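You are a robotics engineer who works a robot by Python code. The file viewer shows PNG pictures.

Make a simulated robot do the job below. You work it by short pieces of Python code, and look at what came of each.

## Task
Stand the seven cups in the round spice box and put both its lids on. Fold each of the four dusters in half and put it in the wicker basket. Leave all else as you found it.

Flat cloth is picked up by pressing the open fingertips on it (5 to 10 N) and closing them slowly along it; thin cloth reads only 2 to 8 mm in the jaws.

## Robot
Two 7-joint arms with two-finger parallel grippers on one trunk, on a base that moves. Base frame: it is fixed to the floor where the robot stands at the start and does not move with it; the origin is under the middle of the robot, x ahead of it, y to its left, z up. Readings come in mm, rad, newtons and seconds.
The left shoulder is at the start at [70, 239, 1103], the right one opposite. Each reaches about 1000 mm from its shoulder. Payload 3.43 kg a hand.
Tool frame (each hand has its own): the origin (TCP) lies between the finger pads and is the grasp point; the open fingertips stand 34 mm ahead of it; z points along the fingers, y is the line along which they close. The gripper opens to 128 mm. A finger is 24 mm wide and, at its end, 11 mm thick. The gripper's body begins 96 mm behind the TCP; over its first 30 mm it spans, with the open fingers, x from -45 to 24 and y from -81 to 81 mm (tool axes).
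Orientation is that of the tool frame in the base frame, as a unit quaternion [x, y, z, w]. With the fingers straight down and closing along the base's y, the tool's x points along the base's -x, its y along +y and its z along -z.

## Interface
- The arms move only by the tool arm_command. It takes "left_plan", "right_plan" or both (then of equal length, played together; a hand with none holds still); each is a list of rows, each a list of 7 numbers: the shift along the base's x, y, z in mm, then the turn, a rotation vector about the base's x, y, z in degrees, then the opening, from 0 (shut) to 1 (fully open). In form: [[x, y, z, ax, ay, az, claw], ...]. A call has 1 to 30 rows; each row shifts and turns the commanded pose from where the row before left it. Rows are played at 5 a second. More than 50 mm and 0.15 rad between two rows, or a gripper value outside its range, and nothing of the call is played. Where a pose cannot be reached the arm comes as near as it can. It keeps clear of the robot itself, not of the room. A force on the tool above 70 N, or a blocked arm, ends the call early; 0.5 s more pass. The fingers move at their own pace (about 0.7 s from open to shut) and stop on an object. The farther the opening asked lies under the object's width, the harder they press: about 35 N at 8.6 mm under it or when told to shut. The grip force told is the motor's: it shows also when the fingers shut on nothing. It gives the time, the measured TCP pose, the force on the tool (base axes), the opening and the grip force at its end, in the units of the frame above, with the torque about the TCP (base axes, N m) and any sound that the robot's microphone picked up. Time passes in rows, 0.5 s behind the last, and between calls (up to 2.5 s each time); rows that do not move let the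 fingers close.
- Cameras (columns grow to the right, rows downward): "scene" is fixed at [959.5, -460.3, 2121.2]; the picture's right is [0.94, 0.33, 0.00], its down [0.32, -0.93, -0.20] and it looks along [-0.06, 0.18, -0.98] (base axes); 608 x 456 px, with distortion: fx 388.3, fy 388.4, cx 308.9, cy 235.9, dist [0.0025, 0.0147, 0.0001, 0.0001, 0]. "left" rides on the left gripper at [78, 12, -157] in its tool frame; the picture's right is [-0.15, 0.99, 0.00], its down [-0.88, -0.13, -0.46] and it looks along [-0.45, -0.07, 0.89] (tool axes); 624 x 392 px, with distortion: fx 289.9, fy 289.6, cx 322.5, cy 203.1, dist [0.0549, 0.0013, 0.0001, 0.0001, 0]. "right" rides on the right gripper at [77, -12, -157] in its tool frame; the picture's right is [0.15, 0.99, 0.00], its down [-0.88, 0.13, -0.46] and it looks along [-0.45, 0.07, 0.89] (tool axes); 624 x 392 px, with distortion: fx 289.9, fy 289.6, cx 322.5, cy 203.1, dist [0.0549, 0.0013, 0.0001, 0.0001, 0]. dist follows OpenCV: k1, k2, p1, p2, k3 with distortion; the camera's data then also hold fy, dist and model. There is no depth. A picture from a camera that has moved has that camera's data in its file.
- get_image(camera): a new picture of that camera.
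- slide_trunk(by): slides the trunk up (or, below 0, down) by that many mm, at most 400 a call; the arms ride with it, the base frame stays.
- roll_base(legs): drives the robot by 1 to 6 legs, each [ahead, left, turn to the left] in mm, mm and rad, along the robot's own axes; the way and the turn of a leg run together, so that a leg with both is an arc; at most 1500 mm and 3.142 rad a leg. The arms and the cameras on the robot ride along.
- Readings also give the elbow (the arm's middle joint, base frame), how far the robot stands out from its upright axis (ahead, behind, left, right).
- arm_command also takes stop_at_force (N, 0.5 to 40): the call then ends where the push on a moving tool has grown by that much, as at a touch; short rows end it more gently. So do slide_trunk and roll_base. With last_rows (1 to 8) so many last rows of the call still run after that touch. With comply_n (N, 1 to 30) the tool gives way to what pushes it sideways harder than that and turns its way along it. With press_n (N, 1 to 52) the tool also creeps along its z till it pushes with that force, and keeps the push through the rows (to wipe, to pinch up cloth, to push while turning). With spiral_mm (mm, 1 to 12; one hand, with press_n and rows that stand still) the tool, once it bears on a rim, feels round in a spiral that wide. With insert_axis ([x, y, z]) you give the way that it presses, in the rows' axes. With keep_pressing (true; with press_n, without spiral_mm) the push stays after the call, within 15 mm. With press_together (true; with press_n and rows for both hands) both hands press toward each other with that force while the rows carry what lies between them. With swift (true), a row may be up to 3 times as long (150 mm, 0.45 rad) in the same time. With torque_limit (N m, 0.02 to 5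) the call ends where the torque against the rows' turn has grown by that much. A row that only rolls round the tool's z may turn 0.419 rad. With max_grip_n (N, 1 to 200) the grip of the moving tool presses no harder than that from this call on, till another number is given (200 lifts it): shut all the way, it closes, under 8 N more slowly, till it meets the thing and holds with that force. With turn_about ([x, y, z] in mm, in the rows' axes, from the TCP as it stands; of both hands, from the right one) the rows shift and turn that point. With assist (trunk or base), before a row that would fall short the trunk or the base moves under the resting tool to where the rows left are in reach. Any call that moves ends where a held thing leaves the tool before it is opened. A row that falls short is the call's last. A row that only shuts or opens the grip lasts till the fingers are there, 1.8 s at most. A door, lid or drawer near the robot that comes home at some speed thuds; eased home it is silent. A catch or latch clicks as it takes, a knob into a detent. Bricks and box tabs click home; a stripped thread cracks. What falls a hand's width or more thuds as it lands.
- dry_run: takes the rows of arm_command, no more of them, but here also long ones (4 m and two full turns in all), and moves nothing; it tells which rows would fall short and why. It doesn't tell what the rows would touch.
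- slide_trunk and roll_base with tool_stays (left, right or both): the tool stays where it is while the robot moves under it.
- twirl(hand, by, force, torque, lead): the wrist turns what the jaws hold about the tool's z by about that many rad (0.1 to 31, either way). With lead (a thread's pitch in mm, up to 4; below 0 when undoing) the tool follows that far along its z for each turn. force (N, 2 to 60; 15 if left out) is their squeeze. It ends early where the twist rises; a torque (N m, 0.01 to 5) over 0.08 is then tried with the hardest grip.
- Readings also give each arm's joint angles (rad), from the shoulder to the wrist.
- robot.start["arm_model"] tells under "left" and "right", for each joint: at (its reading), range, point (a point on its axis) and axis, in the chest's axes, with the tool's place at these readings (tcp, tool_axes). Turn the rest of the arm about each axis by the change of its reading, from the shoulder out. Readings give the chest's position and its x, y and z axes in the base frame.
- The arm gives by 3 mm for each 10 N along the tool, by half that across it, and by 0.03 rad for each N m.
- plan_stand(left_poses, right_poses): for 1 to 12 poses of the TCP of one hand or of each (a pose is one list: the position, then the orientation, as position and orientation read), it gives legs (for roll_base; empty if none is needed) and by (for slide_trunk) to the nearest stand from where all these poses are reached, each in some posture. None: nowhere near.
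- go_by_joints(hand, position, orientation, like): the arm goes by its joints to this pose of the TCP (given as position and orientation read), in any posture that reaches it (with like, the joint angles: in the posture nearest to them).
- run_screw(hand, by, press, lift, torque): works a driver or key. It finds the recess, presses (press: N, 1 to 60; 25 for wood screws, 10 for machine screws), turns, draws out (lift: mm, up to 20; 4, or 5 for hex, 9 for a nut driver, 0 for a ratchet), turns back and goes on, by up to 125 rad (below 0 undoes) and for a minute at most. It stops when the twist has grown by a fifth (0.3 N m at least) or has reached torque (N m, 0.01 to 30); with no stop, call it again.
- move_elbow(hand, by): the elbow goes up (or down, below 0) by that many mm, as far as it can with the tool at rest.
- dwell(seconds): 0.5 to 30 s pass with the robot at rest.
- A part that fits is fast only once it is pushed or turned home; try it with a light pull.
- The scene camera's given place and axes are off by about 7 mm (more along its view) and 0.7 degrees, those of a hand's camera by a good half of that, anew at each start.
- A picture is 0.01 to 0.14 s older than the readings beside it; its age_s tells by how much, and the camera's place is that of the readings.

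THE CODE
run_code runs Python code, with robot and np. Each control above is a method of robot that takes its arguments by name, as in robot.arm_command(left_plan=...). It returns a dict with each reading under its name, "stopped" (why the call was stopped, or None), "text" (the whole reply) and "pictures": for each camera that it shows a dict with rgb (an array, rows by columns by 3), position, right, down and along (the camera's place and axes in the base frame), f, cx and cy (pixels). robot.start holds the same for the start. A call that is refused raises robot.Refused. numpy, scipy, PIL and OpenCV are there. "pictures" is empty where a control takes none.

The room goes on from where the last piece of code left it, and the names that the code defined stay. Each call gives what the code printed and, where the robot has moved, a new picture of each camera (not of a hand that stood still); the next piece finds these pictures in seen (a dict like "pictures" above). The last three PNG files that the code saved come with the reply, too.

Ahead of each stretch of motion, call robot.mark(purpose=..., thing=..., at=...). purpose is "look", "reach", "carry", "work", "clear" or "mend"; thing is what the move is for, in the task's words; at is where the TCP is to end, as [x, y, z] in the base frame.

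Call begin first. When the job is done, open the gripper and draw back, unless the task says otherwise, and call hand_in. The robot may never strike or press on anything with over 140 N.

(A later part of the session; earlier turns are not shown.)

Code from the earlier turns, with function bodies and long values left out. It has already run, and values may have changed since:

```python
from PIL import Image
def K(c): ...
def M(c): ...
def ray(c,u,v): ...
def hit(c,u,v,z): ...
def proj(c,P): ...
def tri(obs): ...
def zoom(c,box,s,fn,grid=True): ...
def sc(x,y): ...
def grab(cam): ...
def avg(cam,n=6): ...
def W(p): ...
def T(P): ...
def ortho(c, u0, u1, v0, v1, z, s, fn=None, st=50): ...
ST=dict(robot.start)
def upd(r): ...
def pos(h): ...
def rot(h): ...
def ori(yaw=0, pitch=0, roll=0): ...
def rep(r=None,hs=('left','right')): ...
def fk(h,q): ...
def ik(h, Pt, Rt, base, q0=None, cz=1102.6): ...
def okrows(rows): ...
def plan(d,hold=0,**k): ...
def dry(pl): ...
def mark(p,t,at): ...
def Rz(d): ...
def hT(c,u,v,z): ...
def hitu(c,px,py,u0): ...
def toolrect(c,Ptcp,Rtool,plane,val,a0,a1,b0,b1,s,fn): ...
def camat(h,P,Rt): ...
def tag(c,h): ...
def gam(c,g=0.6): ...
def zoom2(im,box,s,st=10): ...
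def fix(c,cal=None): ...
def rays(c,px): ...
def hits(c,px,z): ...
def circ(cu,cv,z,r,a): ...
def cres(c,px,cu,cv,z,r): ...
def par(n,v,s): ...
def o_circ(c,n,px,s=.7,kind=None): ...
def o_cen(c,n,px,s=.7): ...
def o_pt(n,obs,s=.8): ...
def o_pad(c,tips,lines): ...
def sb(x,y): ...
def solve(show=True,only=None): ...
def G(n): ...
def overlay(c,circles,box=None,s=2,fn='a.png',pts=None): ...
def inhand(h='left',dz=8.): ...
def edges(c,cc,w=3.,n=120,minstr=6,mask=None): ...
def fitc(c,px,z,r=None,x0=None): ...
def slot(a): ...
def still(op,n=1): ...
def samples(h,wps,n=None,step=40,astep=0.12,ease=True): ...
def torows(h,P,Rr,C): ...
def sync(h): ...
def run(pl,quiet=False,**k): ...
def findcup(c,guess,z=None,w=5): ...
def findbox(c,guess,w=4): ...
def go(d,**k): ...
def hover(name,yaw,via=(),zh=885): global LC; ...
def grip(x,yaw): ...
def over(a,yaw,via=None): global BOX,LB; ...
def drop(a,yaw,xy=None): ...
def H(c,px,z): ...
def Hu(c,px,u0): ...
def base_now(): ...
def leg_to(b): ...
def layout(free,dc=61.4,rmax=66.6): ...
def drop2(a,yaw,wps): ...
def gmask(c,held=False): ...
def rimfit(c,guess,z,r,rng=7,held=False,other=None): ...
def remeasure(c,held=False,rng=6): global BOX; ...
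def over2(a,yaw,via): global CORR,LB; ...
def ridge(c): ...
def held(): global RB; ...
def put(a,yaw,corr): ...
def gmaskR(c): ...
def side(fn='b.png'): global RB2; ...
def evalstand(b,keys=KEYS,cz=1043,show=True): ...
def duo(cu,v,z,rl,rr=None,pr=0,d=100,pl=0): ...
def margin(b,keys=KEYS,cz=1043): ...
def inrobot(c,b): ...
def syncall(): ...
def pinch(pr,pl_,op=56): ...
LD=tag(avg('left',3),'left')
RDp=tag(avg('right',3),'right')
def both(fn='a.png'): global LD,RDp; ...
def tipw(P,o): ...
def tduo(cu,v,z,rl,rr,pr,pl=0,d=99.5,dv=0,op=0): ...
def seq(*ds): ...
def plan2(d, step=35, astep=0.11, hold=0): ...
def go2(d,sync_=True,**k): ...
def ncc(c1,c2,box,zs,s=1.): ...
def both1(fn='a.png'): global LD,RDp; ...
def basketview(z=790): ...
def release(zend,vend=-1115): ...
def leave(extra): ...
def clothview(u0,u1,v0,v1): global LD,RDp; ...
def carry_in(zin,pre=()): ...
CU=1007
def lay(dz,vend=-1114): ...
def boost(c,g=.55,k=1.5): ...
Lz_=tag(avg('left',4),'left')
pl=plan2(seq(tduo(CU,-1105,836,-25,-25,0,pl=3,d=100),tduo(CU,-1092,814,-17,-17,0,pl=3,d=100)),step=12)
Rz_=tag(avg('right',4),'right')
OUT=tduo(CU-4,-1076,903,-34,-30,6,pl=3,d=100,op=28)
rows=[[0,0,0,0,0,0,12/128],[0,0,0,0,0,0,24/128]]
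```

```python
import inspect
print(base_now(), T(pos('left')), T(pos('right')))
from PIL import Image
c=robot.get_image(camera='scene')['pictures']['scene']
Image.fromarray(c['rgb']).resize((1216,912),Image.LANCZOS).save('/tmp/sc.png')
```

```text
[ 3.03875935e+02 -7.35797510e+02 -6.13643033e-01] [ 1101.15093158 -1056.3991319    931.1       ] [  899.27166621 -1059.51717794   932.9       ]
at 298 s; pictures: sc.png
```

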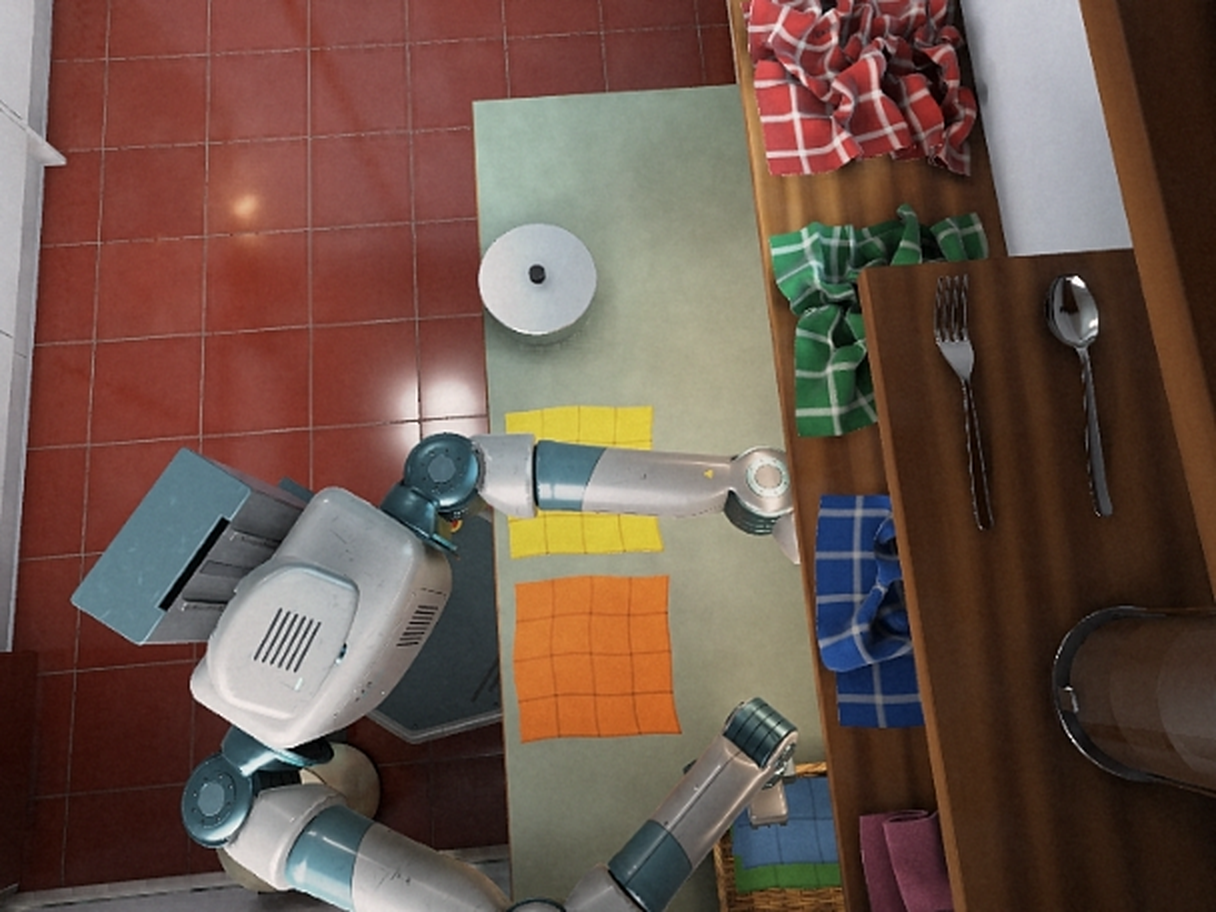

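```python
sc=tag(avg('scene',3),'scene')
ortho(fix(sc),480,900,-1020,-380,780.5,1.6,'d.png')
syncall()
A=leave([tduo(930,-945,905,-30,-12,9,d=100,op=48),tduo(740,-870,880,-8,-2,2,d=100,dv=3,op=56),tduo(678,-849,830,0,0,0,d=100,dv=3,op=56),tduo(673,-848,800,0,0,0,d=100,dv=3,op=56)])
pl=plan2(A,step=34);print(len(pl['left_plan']));print(robot.dry_run(**pl)['text'])
```

```text
16
every row is in reach
at 298 s; pictures: scene, d.png
```

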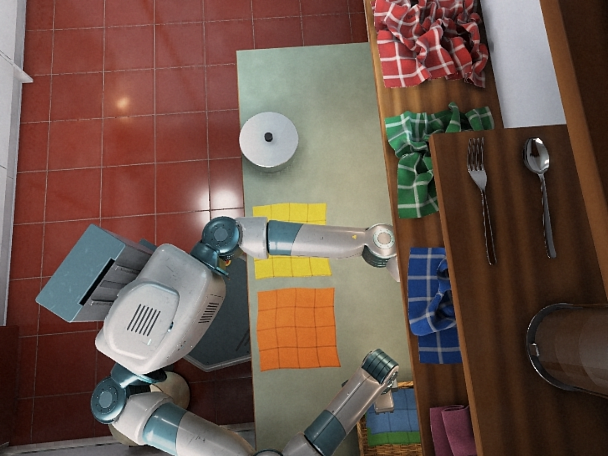

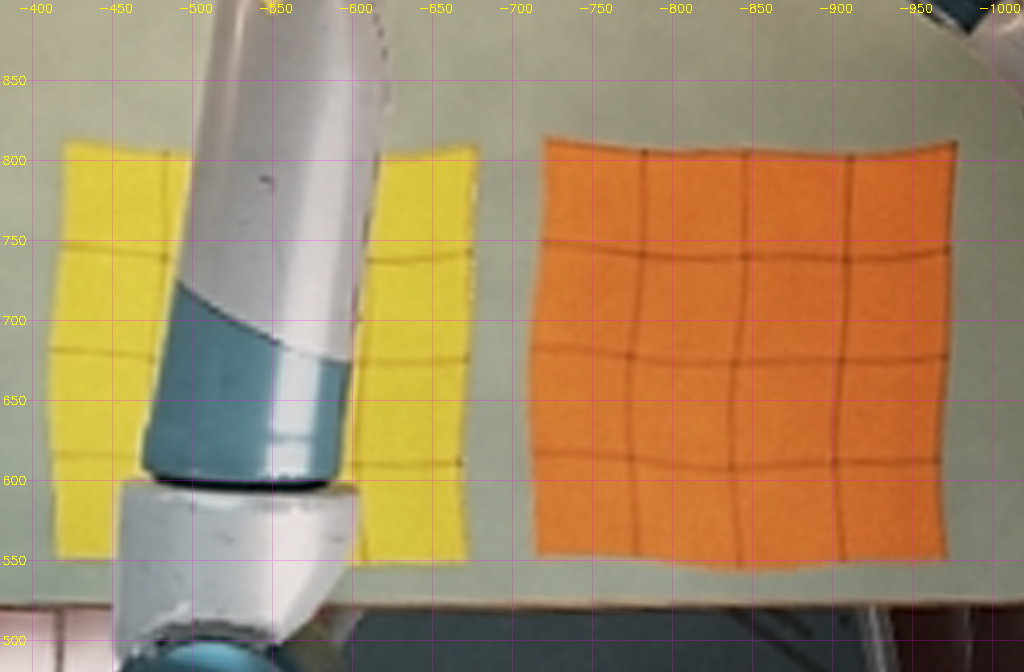

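```python
A=leave([tduo(930,-945,905,-30,-12,9,d=100,op=48),tduo(745,-868,875,-8,-2,2,d=100,dv=3,op=56),tduo(675,-847,816,0,0,0,d=100,dv=2.5,op=56)])
b=base_now()
for h in('left','right'):
    q=ST[h+'_joint angles']
    for w in A[h]:
        e,q,el=ik(h,w[0],w[1],b,q,1056);print(h,np.round(w[0]),e,el)
mark('reach','orange duster',A['left'][-1][0])
r=go2(A,step=34)
clothview(520,830,-1000,-690)
```

```text
left [ 1103. -1008.   950.] 0.0 [ 925. -570. 1055.]
left [1030. -928.  934.] 0.0 [ 918. -499. 1067.]
left [ 845. -866.  909.] 0.0 [ 917. -506. 1099.]
left [ 775. -850.  850.] 0.0 [ 923. -545. 1082.]
right [  897. -1016.   954.] 0.0 [  594. -1142.  1176.]
right [ 825. -938.  938.] 0.0 [  588. -1162.  1164.]
right [ 644. -864.  909.] 0.0 [  576. -1188.  1155.]
right [ 575. -844.  850.] 0.0 [  589. -1181.  1114.]
left T [ 775.2 -849.6  850.9] rv [-0.  -0.2  0.1] open 54.9 grip 0.1 F [-0.4 -0.2 -0.2] elb [ 923. -547. 1083.]
right T [ 574.7 -844.6  850.1] rv [-0.3 -0.3  0.1] open 54.9 grip 0.1 F [-0.2 -0.4  0.1] elb [  593. -1179.  1095.]
  | left joints allow a turn about the tool's z of: [5.061, -0.873]
  | right joints allow a turn about the tool's z of: [4.363, -1.571]
  | stops so far: 1
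at 302 s; pictures: scene, right, left, d.png
```

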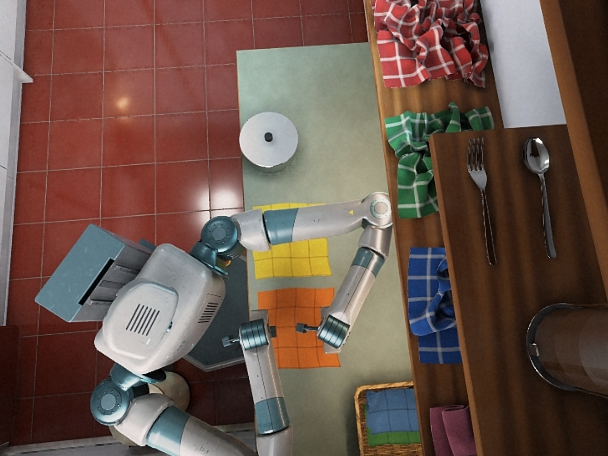

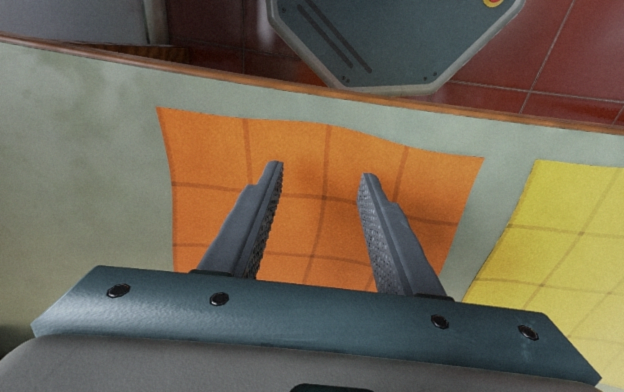

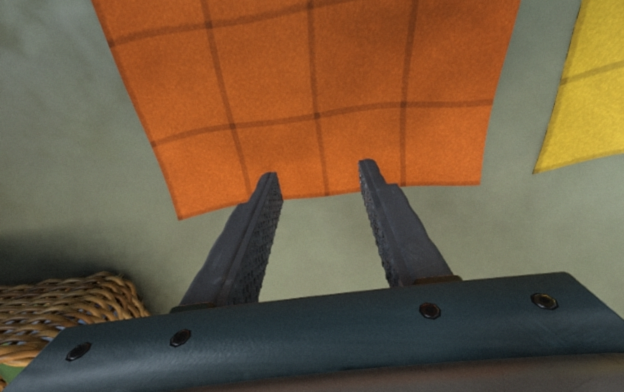

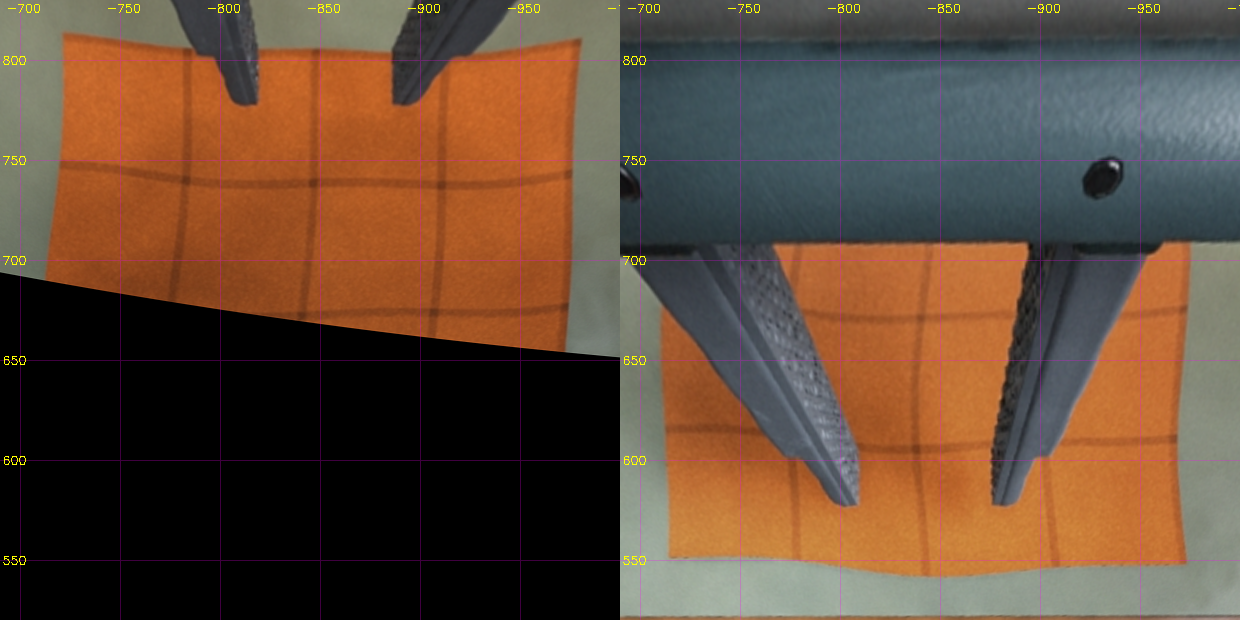

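```python
mark('reach','orange duster',(774,-850,813))
r=pinch((574,-845.5),(774,-850))
both1()
```

```text
left T [ 773.7 -850.4  815.1] rv [-0.1  0.1 -0. ] open 1.9 grip 34.9 F [-0.9 -0.3  6.3] elb [ 924. -548. 1060.]
right T [ 574.3 -844.7  815.1] rv [0.1 0.3 0.1] open 1.9 grip 34.8 F [-1.2  0.3  7.1] elb [  594. -1181.  1071.]
  | left joints allow a turn about the tool's z of: [5.061, -0.873]
  | right joints allow a turn about the tool's z of: [4.363, -1.571]
  | stops so far: 1
at 307 s; pictures: scene, right, left, a.png
```

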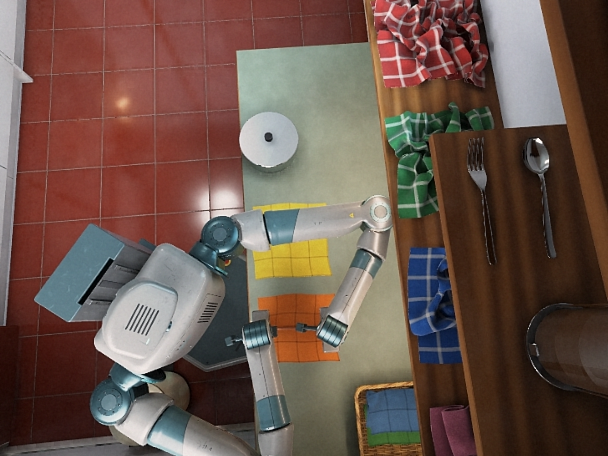

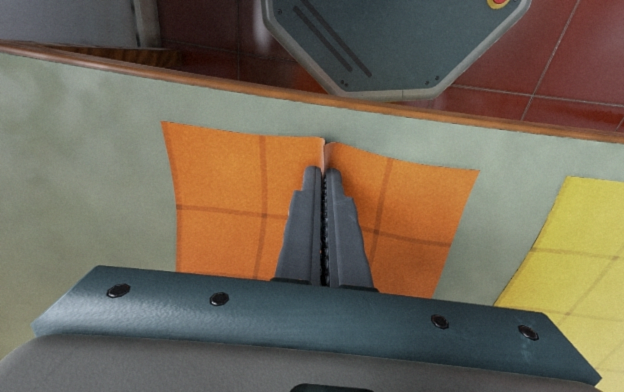

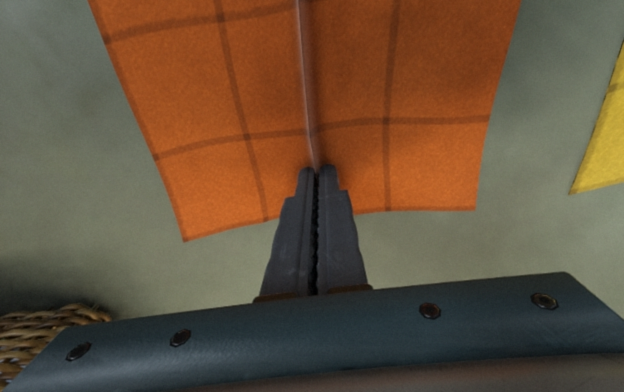

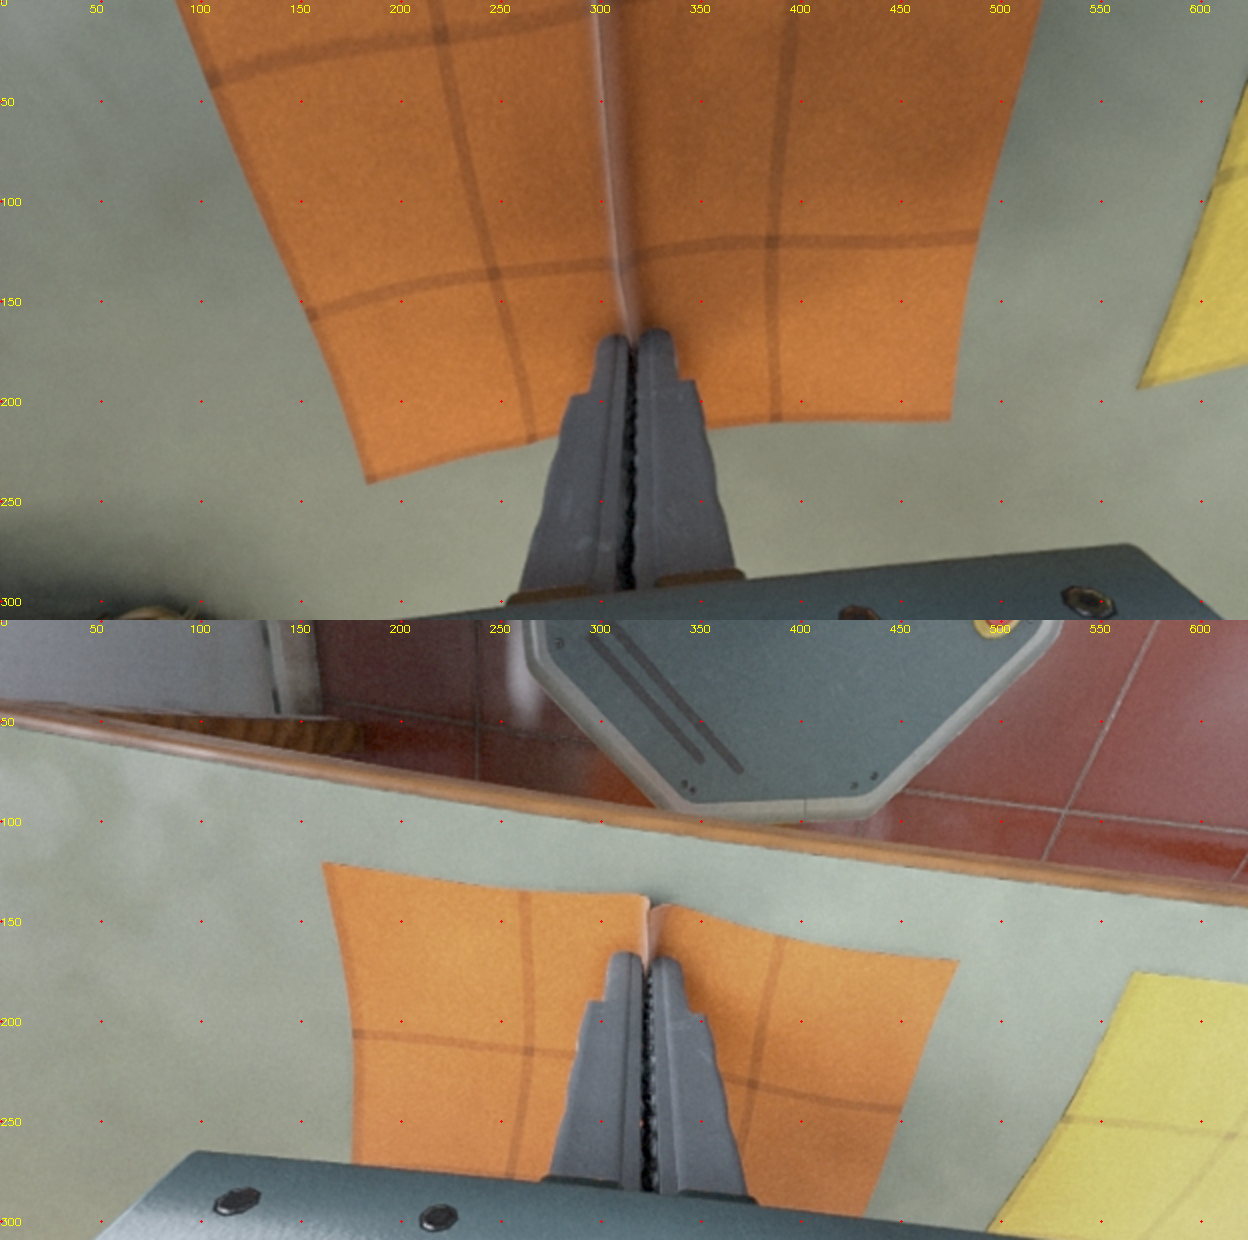

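```python
L=seq(tduo(674,-847.5,835,0,0,0,dv=2.8,d=99.8),tduo(678,-848,870,-12,-1,3,dv=2.8),tduo(700,-852,900,-26,-3,8,dv=2.5),tduo(770,-862,915,-37,-5,12,dv=2.5),tduo(890,-878,924,-42,-7,13,pl=1,dv=2),tduo(985,-905,928,-43,-9,13,pl=2,dv=2))
b=base_now();ok=True
for h in('left','right'):
    q=ST[h+'_joint angles']
    for w in L[h]:
        e,q,el=ik(h,w[0],w[1],b,q,1056);wr=w[0]-236*T(w[1].apply([0,0,1.]));print(h,np.round(w[0]),e,el,wr.round())
syncall();pl=plan2(L,step=22);print(len(pl['left_plan']),robot.dry_run(**pl)['text'])
```

```text
left [ 774. -850.  869.] 0.0 [ 922. -547. 1091.] [ 774. -850. 1105.]
left [ 778. -844.  903.] 0.0 [ 914. -488. 1095.] [ 778. -795. 1134.]
left [ 800. -840.  931.] 0.0 [ 893. -417. 1083.] [ 800. -736. 1143.]
left [ 870. -844.  942.] 0.0 [ 871. -370. 1065.] [ 870. -702. 1131.]
left [ 989. -857.  949.] 0.0 [ 880. -386. 1054.] [ 985. -699. 1125.]
left [1083. -884.  953.] 0.0 [ 903. -442. 1051.] [1075. -723. 1125.]
right [ 574. -845.  869.] 0.0 [  589. -1183.  1110.] [ 574. -845. 1105.]
right [ 577. -845.  904.] 0.0 [  585. -1178.  1143.] [ 564. -840. 1140.]
right [ 596. -848.  934.] 0.0 [  580. -1173.  1173.] [ 563. -836. 1167.]
right [ 663. -857.  948.] 0.0 [  578. -1173.  1178.] [ 614. -836. 1178.]
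right [ 783. -872.  957.] 0.0 [  591. -1152.  1172.] [ 730. -844. 1185.]
right [ 878. -898.  961.] 0.0 [  607. -1120.  1166.] [ 825. -862. 1188.]
22 every row is in reach
at 307 s; pictures: scene
```

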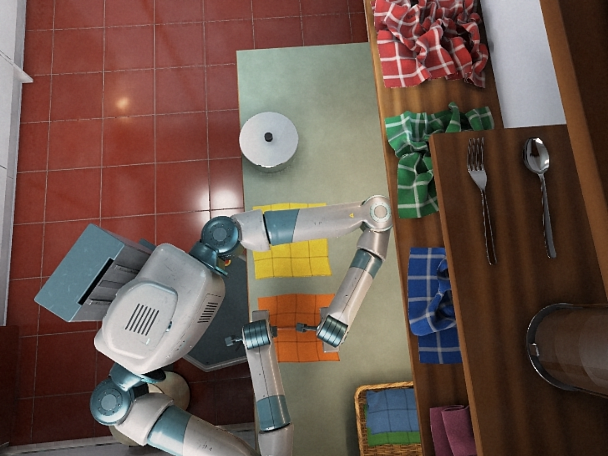

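```python
mark('work','orange duster',L['left'][-1][0])
r=go2(L,step=22)
both1()
```

```text
left T [1083.  -884.   949.8] rv [-42.6  -2.1   0.7] open 1.9 grip 35.4 F [-0.6  2.7  0.3] elb [ 901. -439. 1052.]
right T [ 878.4 -898.4  957.6] rv [ -8.8 -13.    0.7] open 1.9 grip 34.6 F [-0.7 -0.3 -0.2] elb [  607. -1124.  1162.]
  | left joints allow a turn about the tool's z of: [4.014, -1.92]
  | right joints allow a turn about the tool's z of: [5.236, -0.698]
  | stops so far: 1
at 312 s; pictures: scene, right, left, a.png
```

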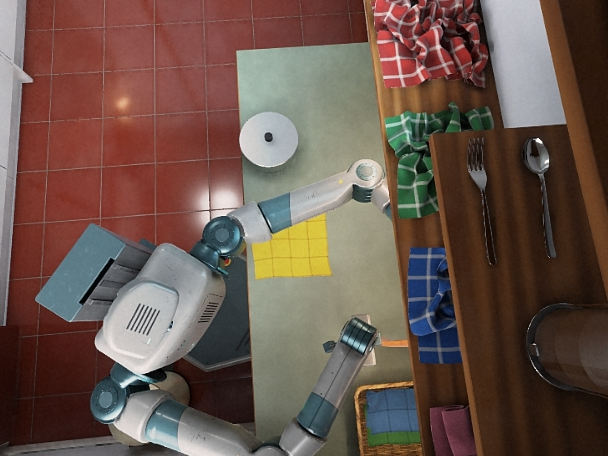

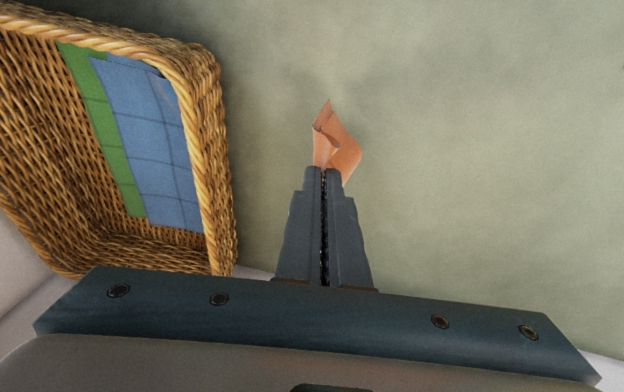

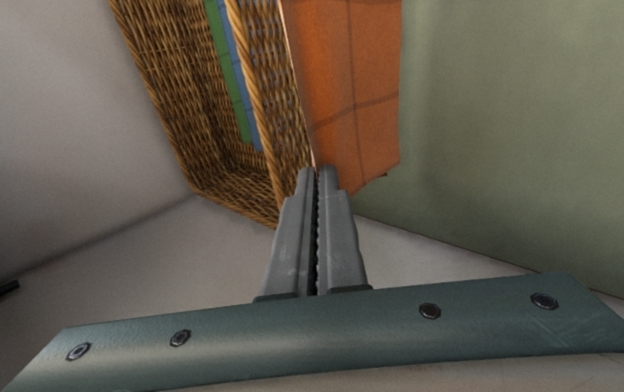

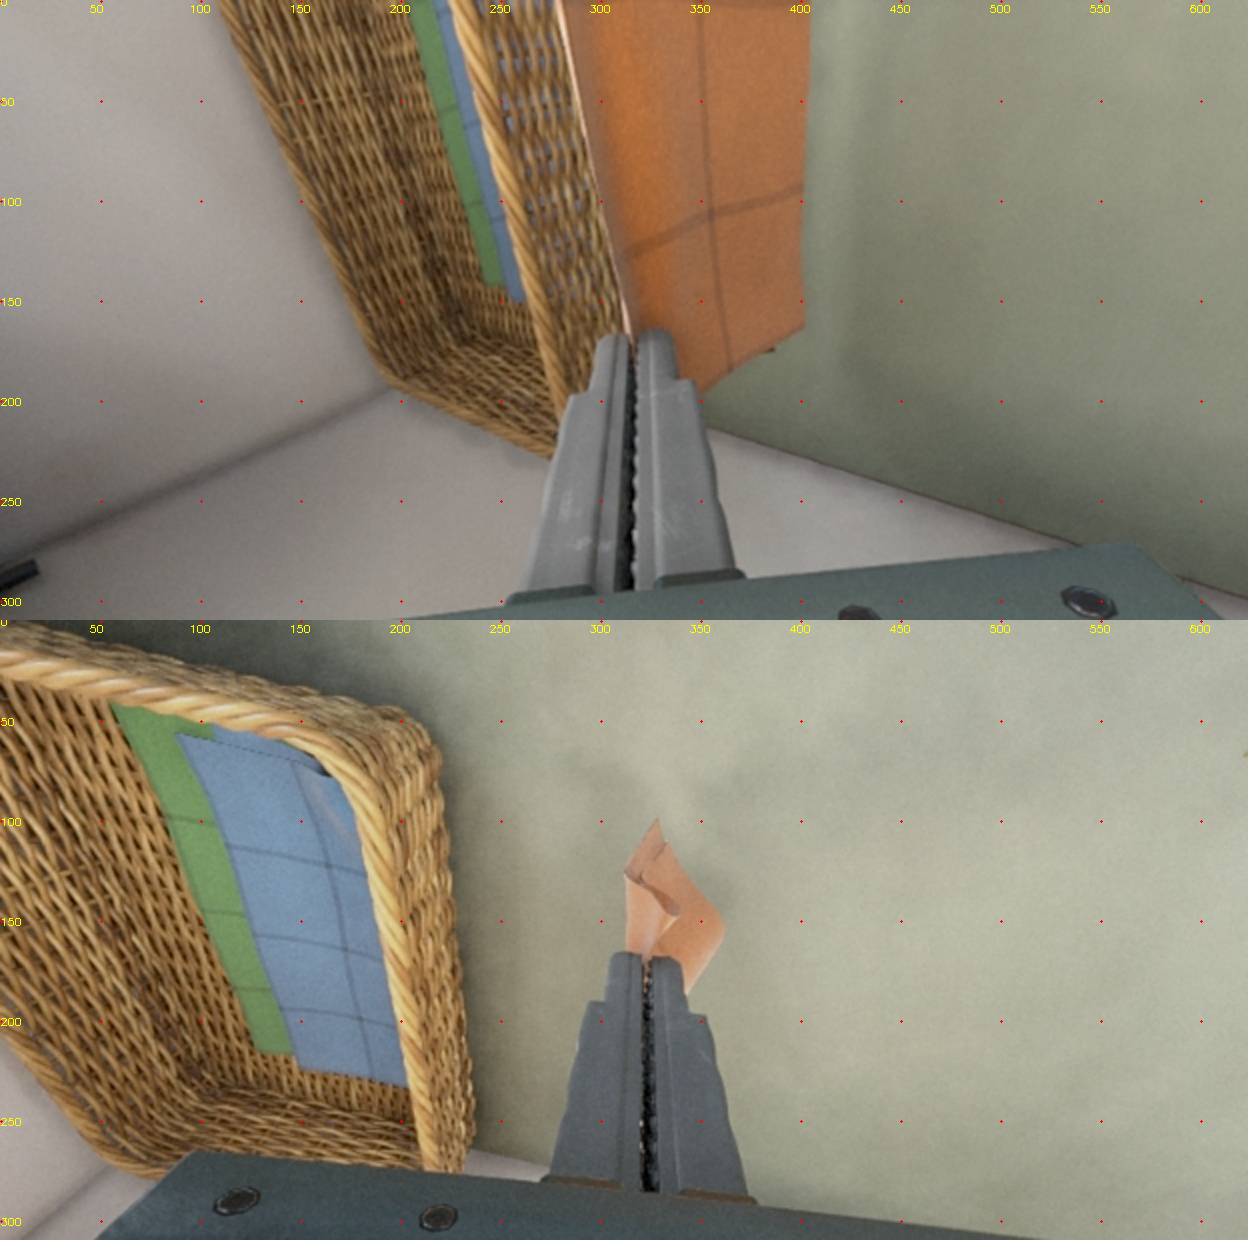

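```python
END=tduo(CU,-1106,818,-24,-24,0,pl=3,d=100);mark('carry','orange duster',END['left'][0])
C=seq(tduo(CU-4,-965,929,-43,-15,13,pl=3,dv=1),tduo(CU,-1060,930,-43,-27,13,pl=5),tduo(CU,-1150,928,-44,-36,8,pl=6),tduo(CU,-1215,925,-45,-42,1,pl=7,d=100),tduo(CU,-1248,917,-46,-44,0,pl=7,d=100))
r=go2(C,step=24)
both1()
```

```text
left T [ 1103.3 -1224.4   940.4] rv [-45.9  -6.6   3. ] open 1.9 grip 35.1 F [0.1 3.  0.7] elb [ 876. -779. 1065.]
right T [  907.  -1224.3   941.7] rv [-44.1  -0.2   0.2] open 1.9 grip 34.8 F [-0.4  1.6 -0.5] elb [  586. -1171.  1160.]
  | left joints allow a turn about the tool's z of: [4.014, -1.92]
  | right joints allow a turn about the tool's z of: [5.76, -0.175]
  | stops so far: 1
at 317 s; pictures: scene, right, left, a.png
```

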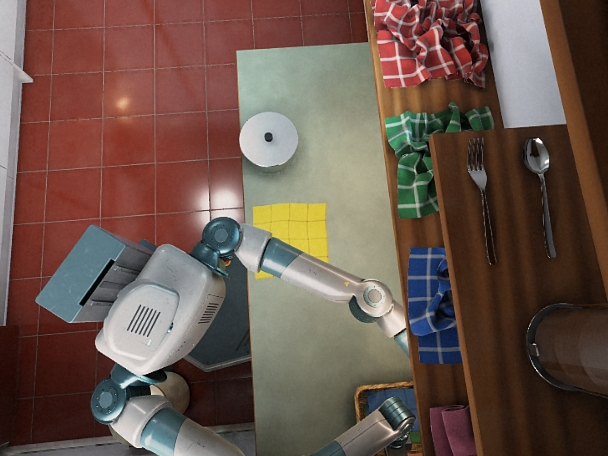

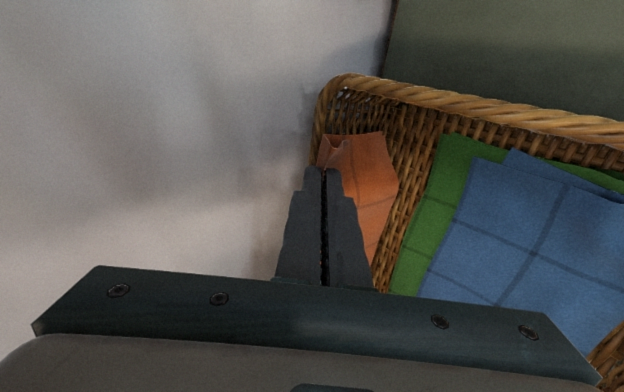

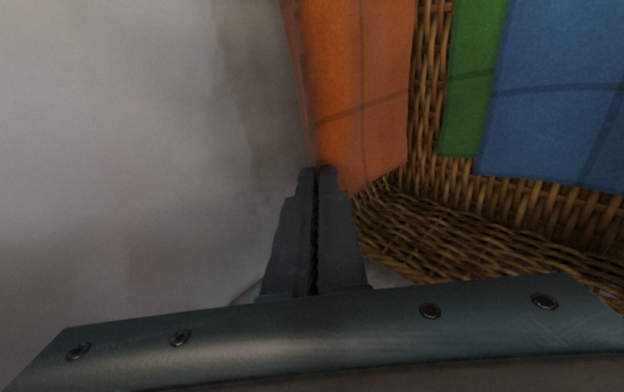

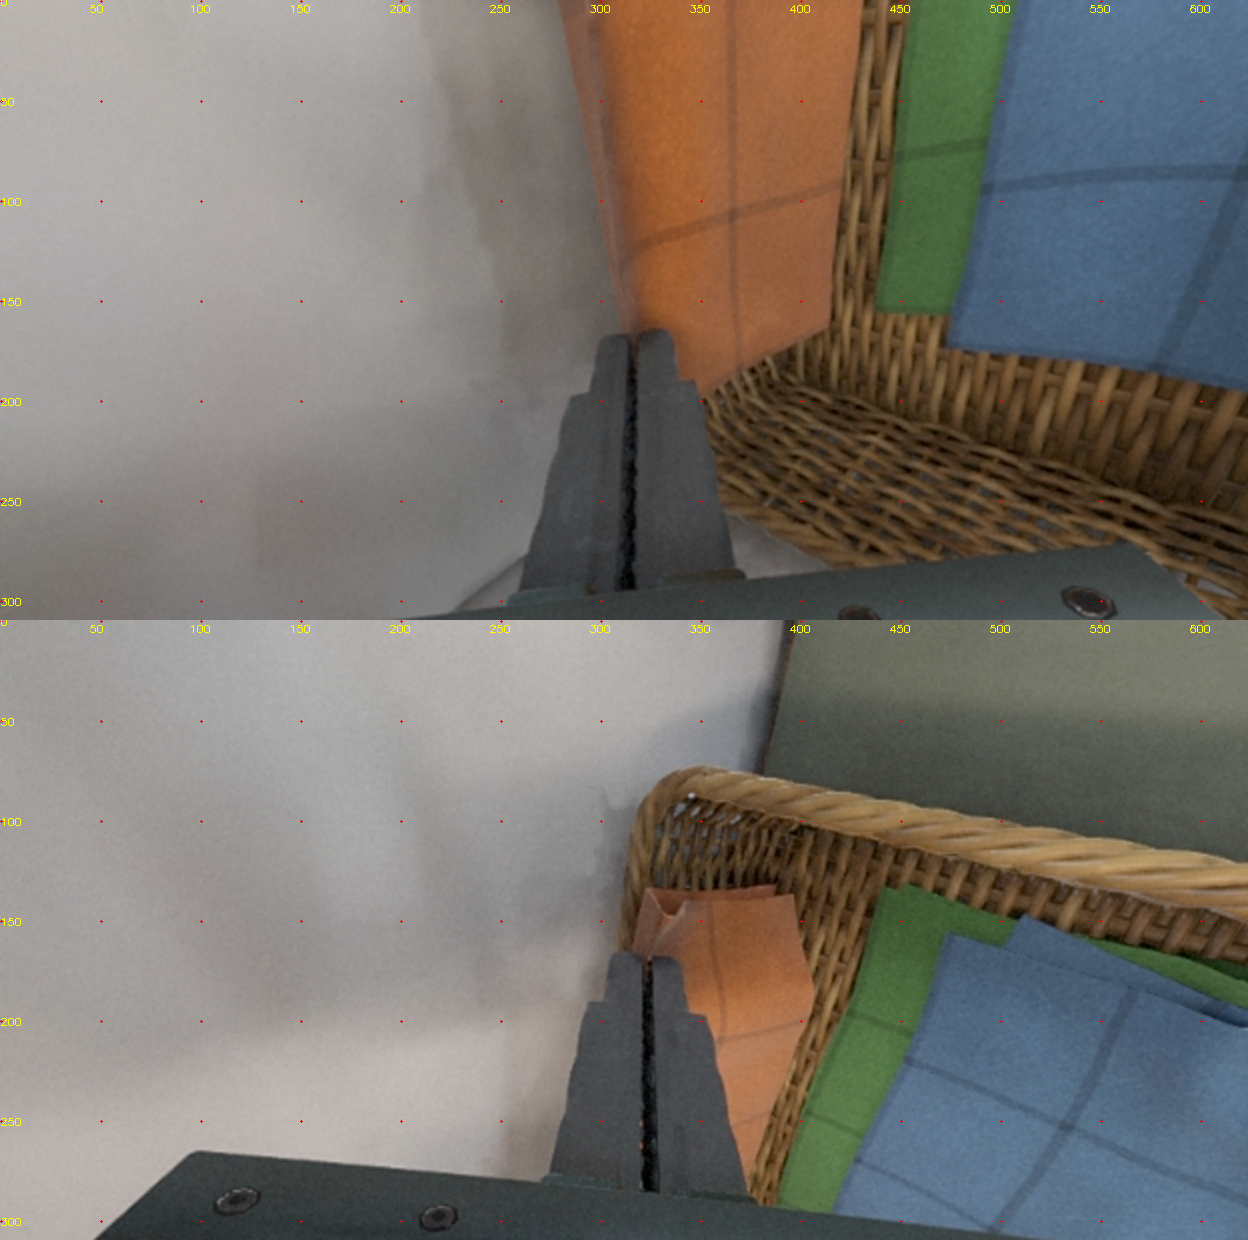

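```python
for nm,c,px in(('R left layer',RDp,(396,137)),('R right layer',RDp,(386,132)),('R wave',RDp,(406,190)),('L',LD,(414,163)),('L mid',LD,(428,0))):
    print(nm,[np.round(H(c,px,z)).tolist() for z in(820,810,800,790)])
```

```text
R left layer [[[884.0, -1249.0, 820.0]], [[886.0, -1255.0, 810.0]], [[889.0, -1260.0, 800.0]], [[891.0, -1265.0, 790.0]]]
R right layer [[[882.0, -1261.0, 820.0]], [[885.0, -1266.0, 810.0]], [[887.0, -1272.0, 800.0]], [[890.0, -1278.0, 790.0]]]
R wave [[[928.0, -1225.0, 820.0]], [[932.0, -1229.0, 810.0]], [[936.0, -1234.0, 800.0]], [[940.0, -1238.0, 790.0]]]
L [[[1134.0, -1232.0, 820.0]], [[1140.0, -1238.0, 810.0]], [[1146.0, -1243.0, 800.0]], [[1152.0, -1249.0, 790.0]]]
L mid [[[1018.0, -1229.0, 820.0]], [[1018.0, -1234.0, 810.0]], [[1019.0, -1240.0, 800.0]], [[1019.0, -1245.0, 790.0]]]
at 317 s; pictures: none, as the robot has not moved
```

```python
S=seq(tduo(CU,-1228,896,-44,-42,0,pl=6,d=100),tduo(CU,-1196,878,-40,-38,0,pl=5,d=100),tduo(CU,-1150,855,-32,-31,0,pl=4,d=100),tduo(CU,-1104,818,-24,-24,0,pl=3,d=100))
r=go2(S,step=9)
both1();basketview(798)
```

```text
left T [ 1105.4 -1089.8   848.9] rv [-24.2  -2.9   0.5] open 1.9 grip 35.7 F [-0.2  1.1  0.4] elb [ 905. -707. 1050.]
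right T [  906.8 -1090.1   849.6] rv [-24.1  -0.    0.2] open 1.9 grip 35.2 F [ 0.  0. -1.] elb [  606. -1152.  1107.]
  | left joints allow a turn about the tool's z of: [4.014, -1.92]
  | right joints allow a turn about the tool's z of: [5.585, -0.349]
  | stops so far: 1
at 324 s; pictures: scene, right, left, a.png, d.png
```

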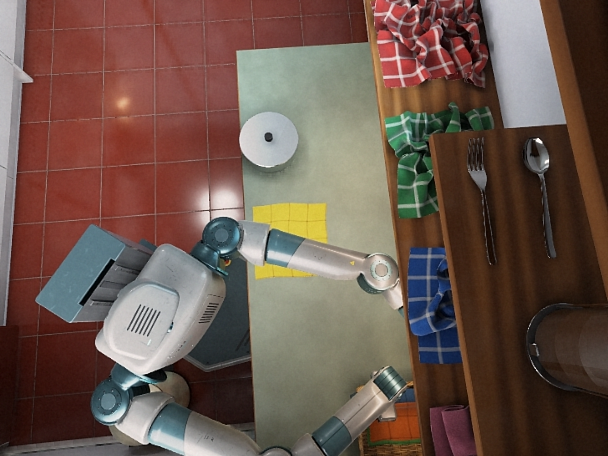

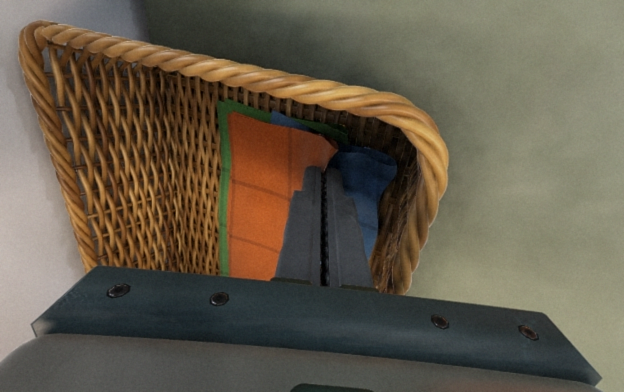

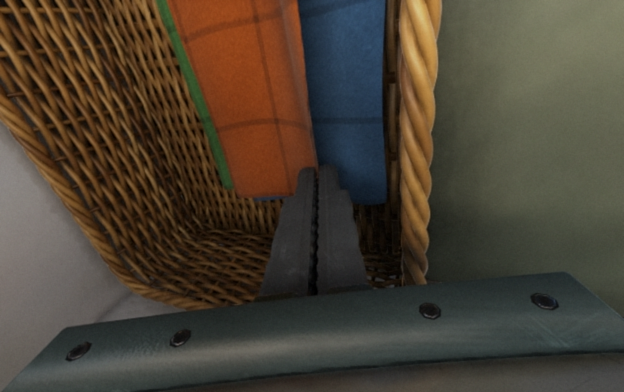

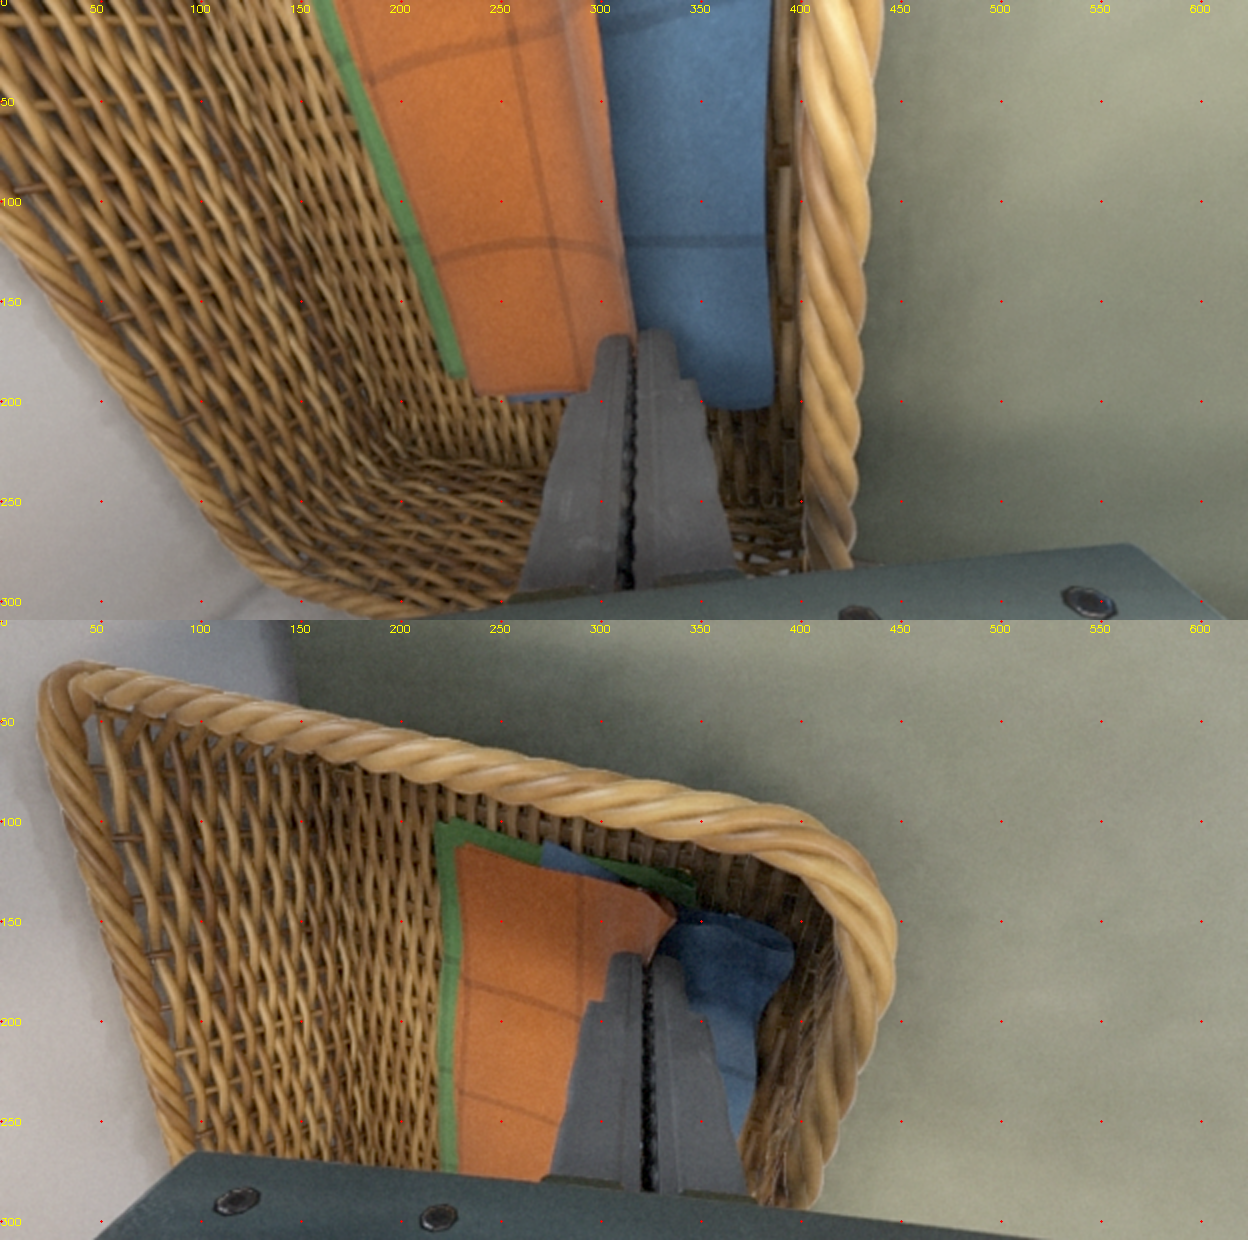

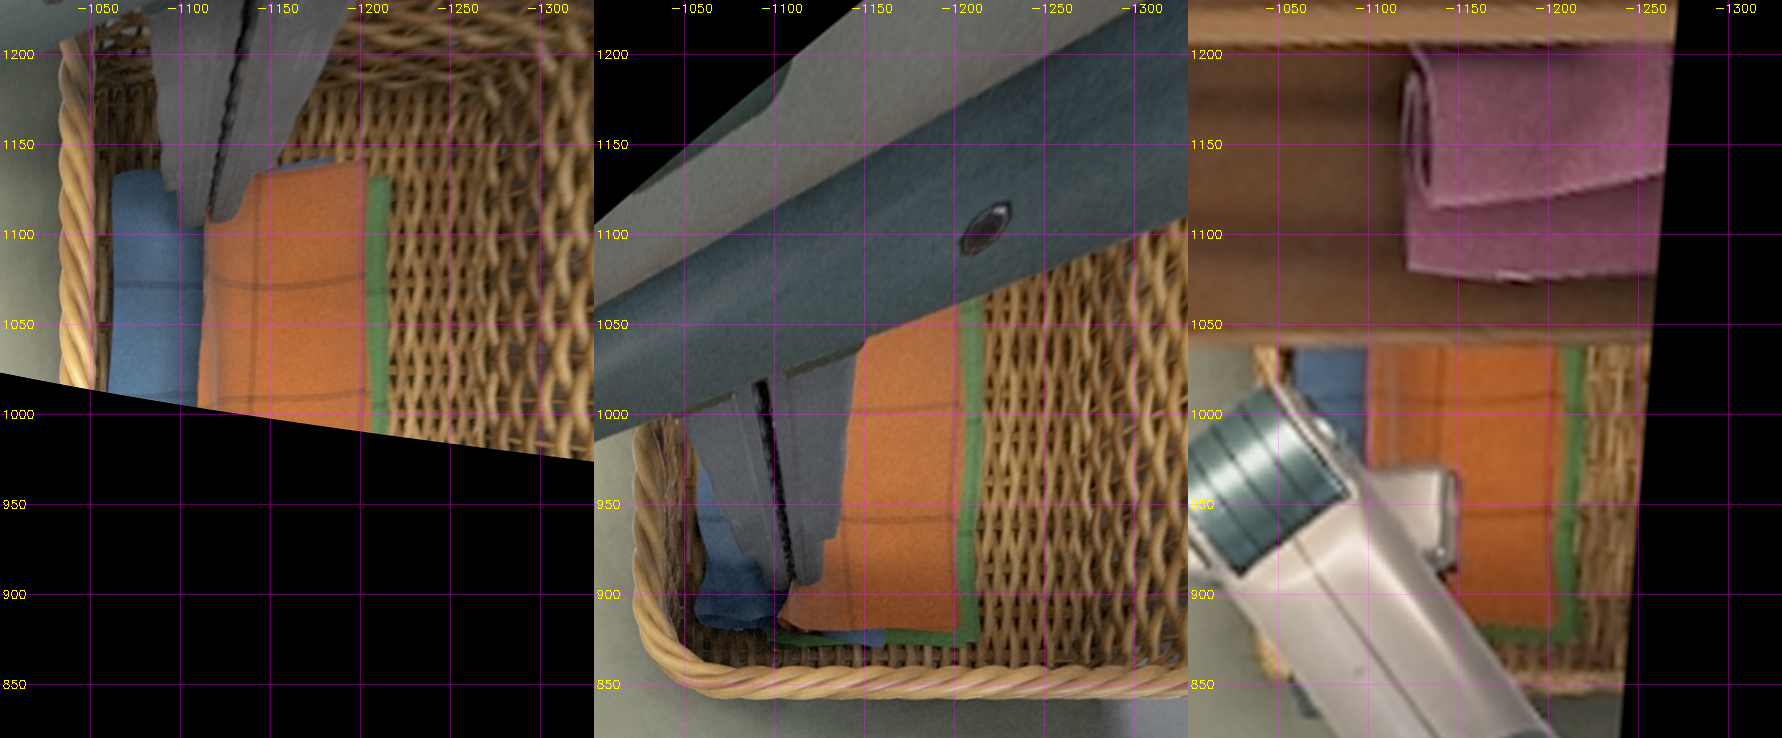

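```python
LD=tag(avg('left',6),'left');RDp=tag(avg('right',6),'right')
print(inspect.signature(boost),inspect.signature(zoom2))
a=zoom2(gam(RDp,.55),(205,85,405,215),6,20);b=zoom2(gam(LD,.55),(150,90,350,220),6,20)
Image.fromarray(np.vstack([a,b])).save('a.png')
```

```text
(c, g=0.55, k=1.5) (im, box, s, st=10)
at 324 s; pictures: a.png
```

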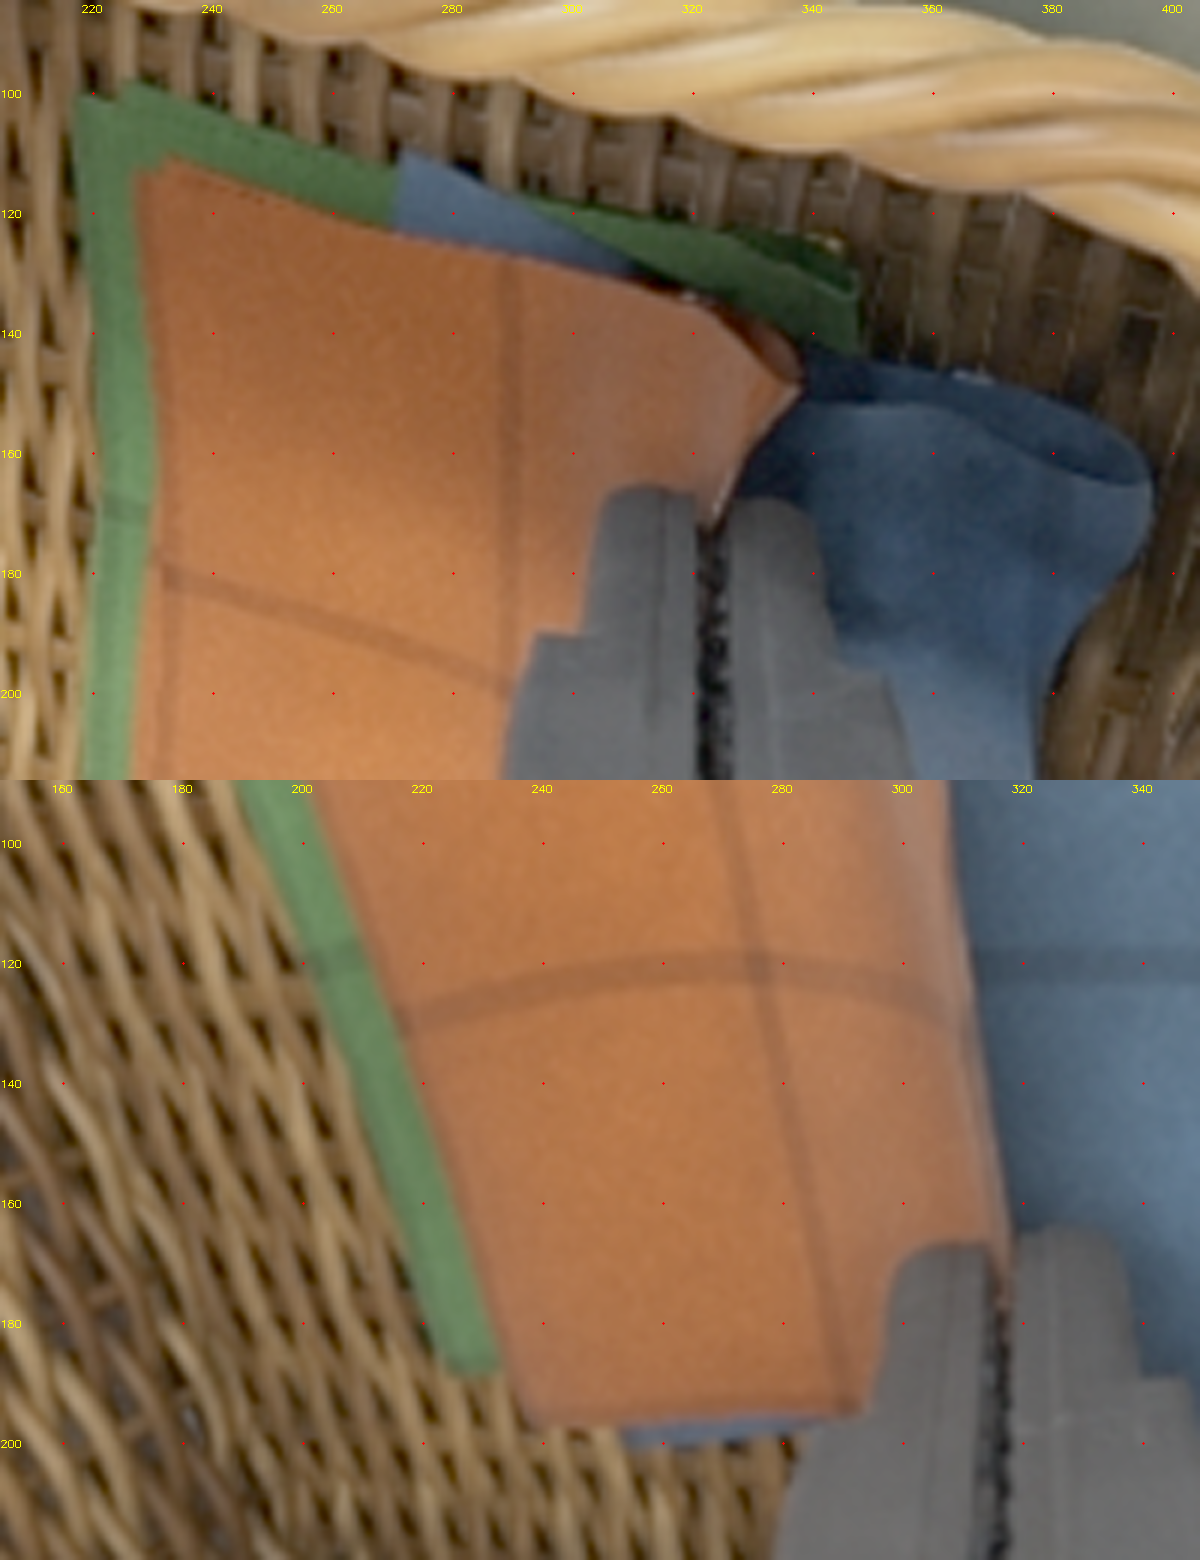

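```python
release(818,-1104)
```

```text
left T [ 1105.1 -1054.5   930.5] rv [-34.   -2.9   0.9] open 28.9 grip 0.1 F [0.4 2.4 0. ] elb [ 921. -633. 1071.]
right T [  903.9 -1057.4   931.7] rv [-29.8  -6.    1.3] open 28.9 grip 0.1 F [-1.1  0.9 -0.7] elb [  601. -1138.  1164.]
  | left joints allow a turn about the tool's z of: [4.014, -1.92]
  | right joints allow a turn about the tool's z of: [5.585, -0.524]
  | stops so far: 1
at 327 s; pictures: scene, right, left, a.png, d.png
```

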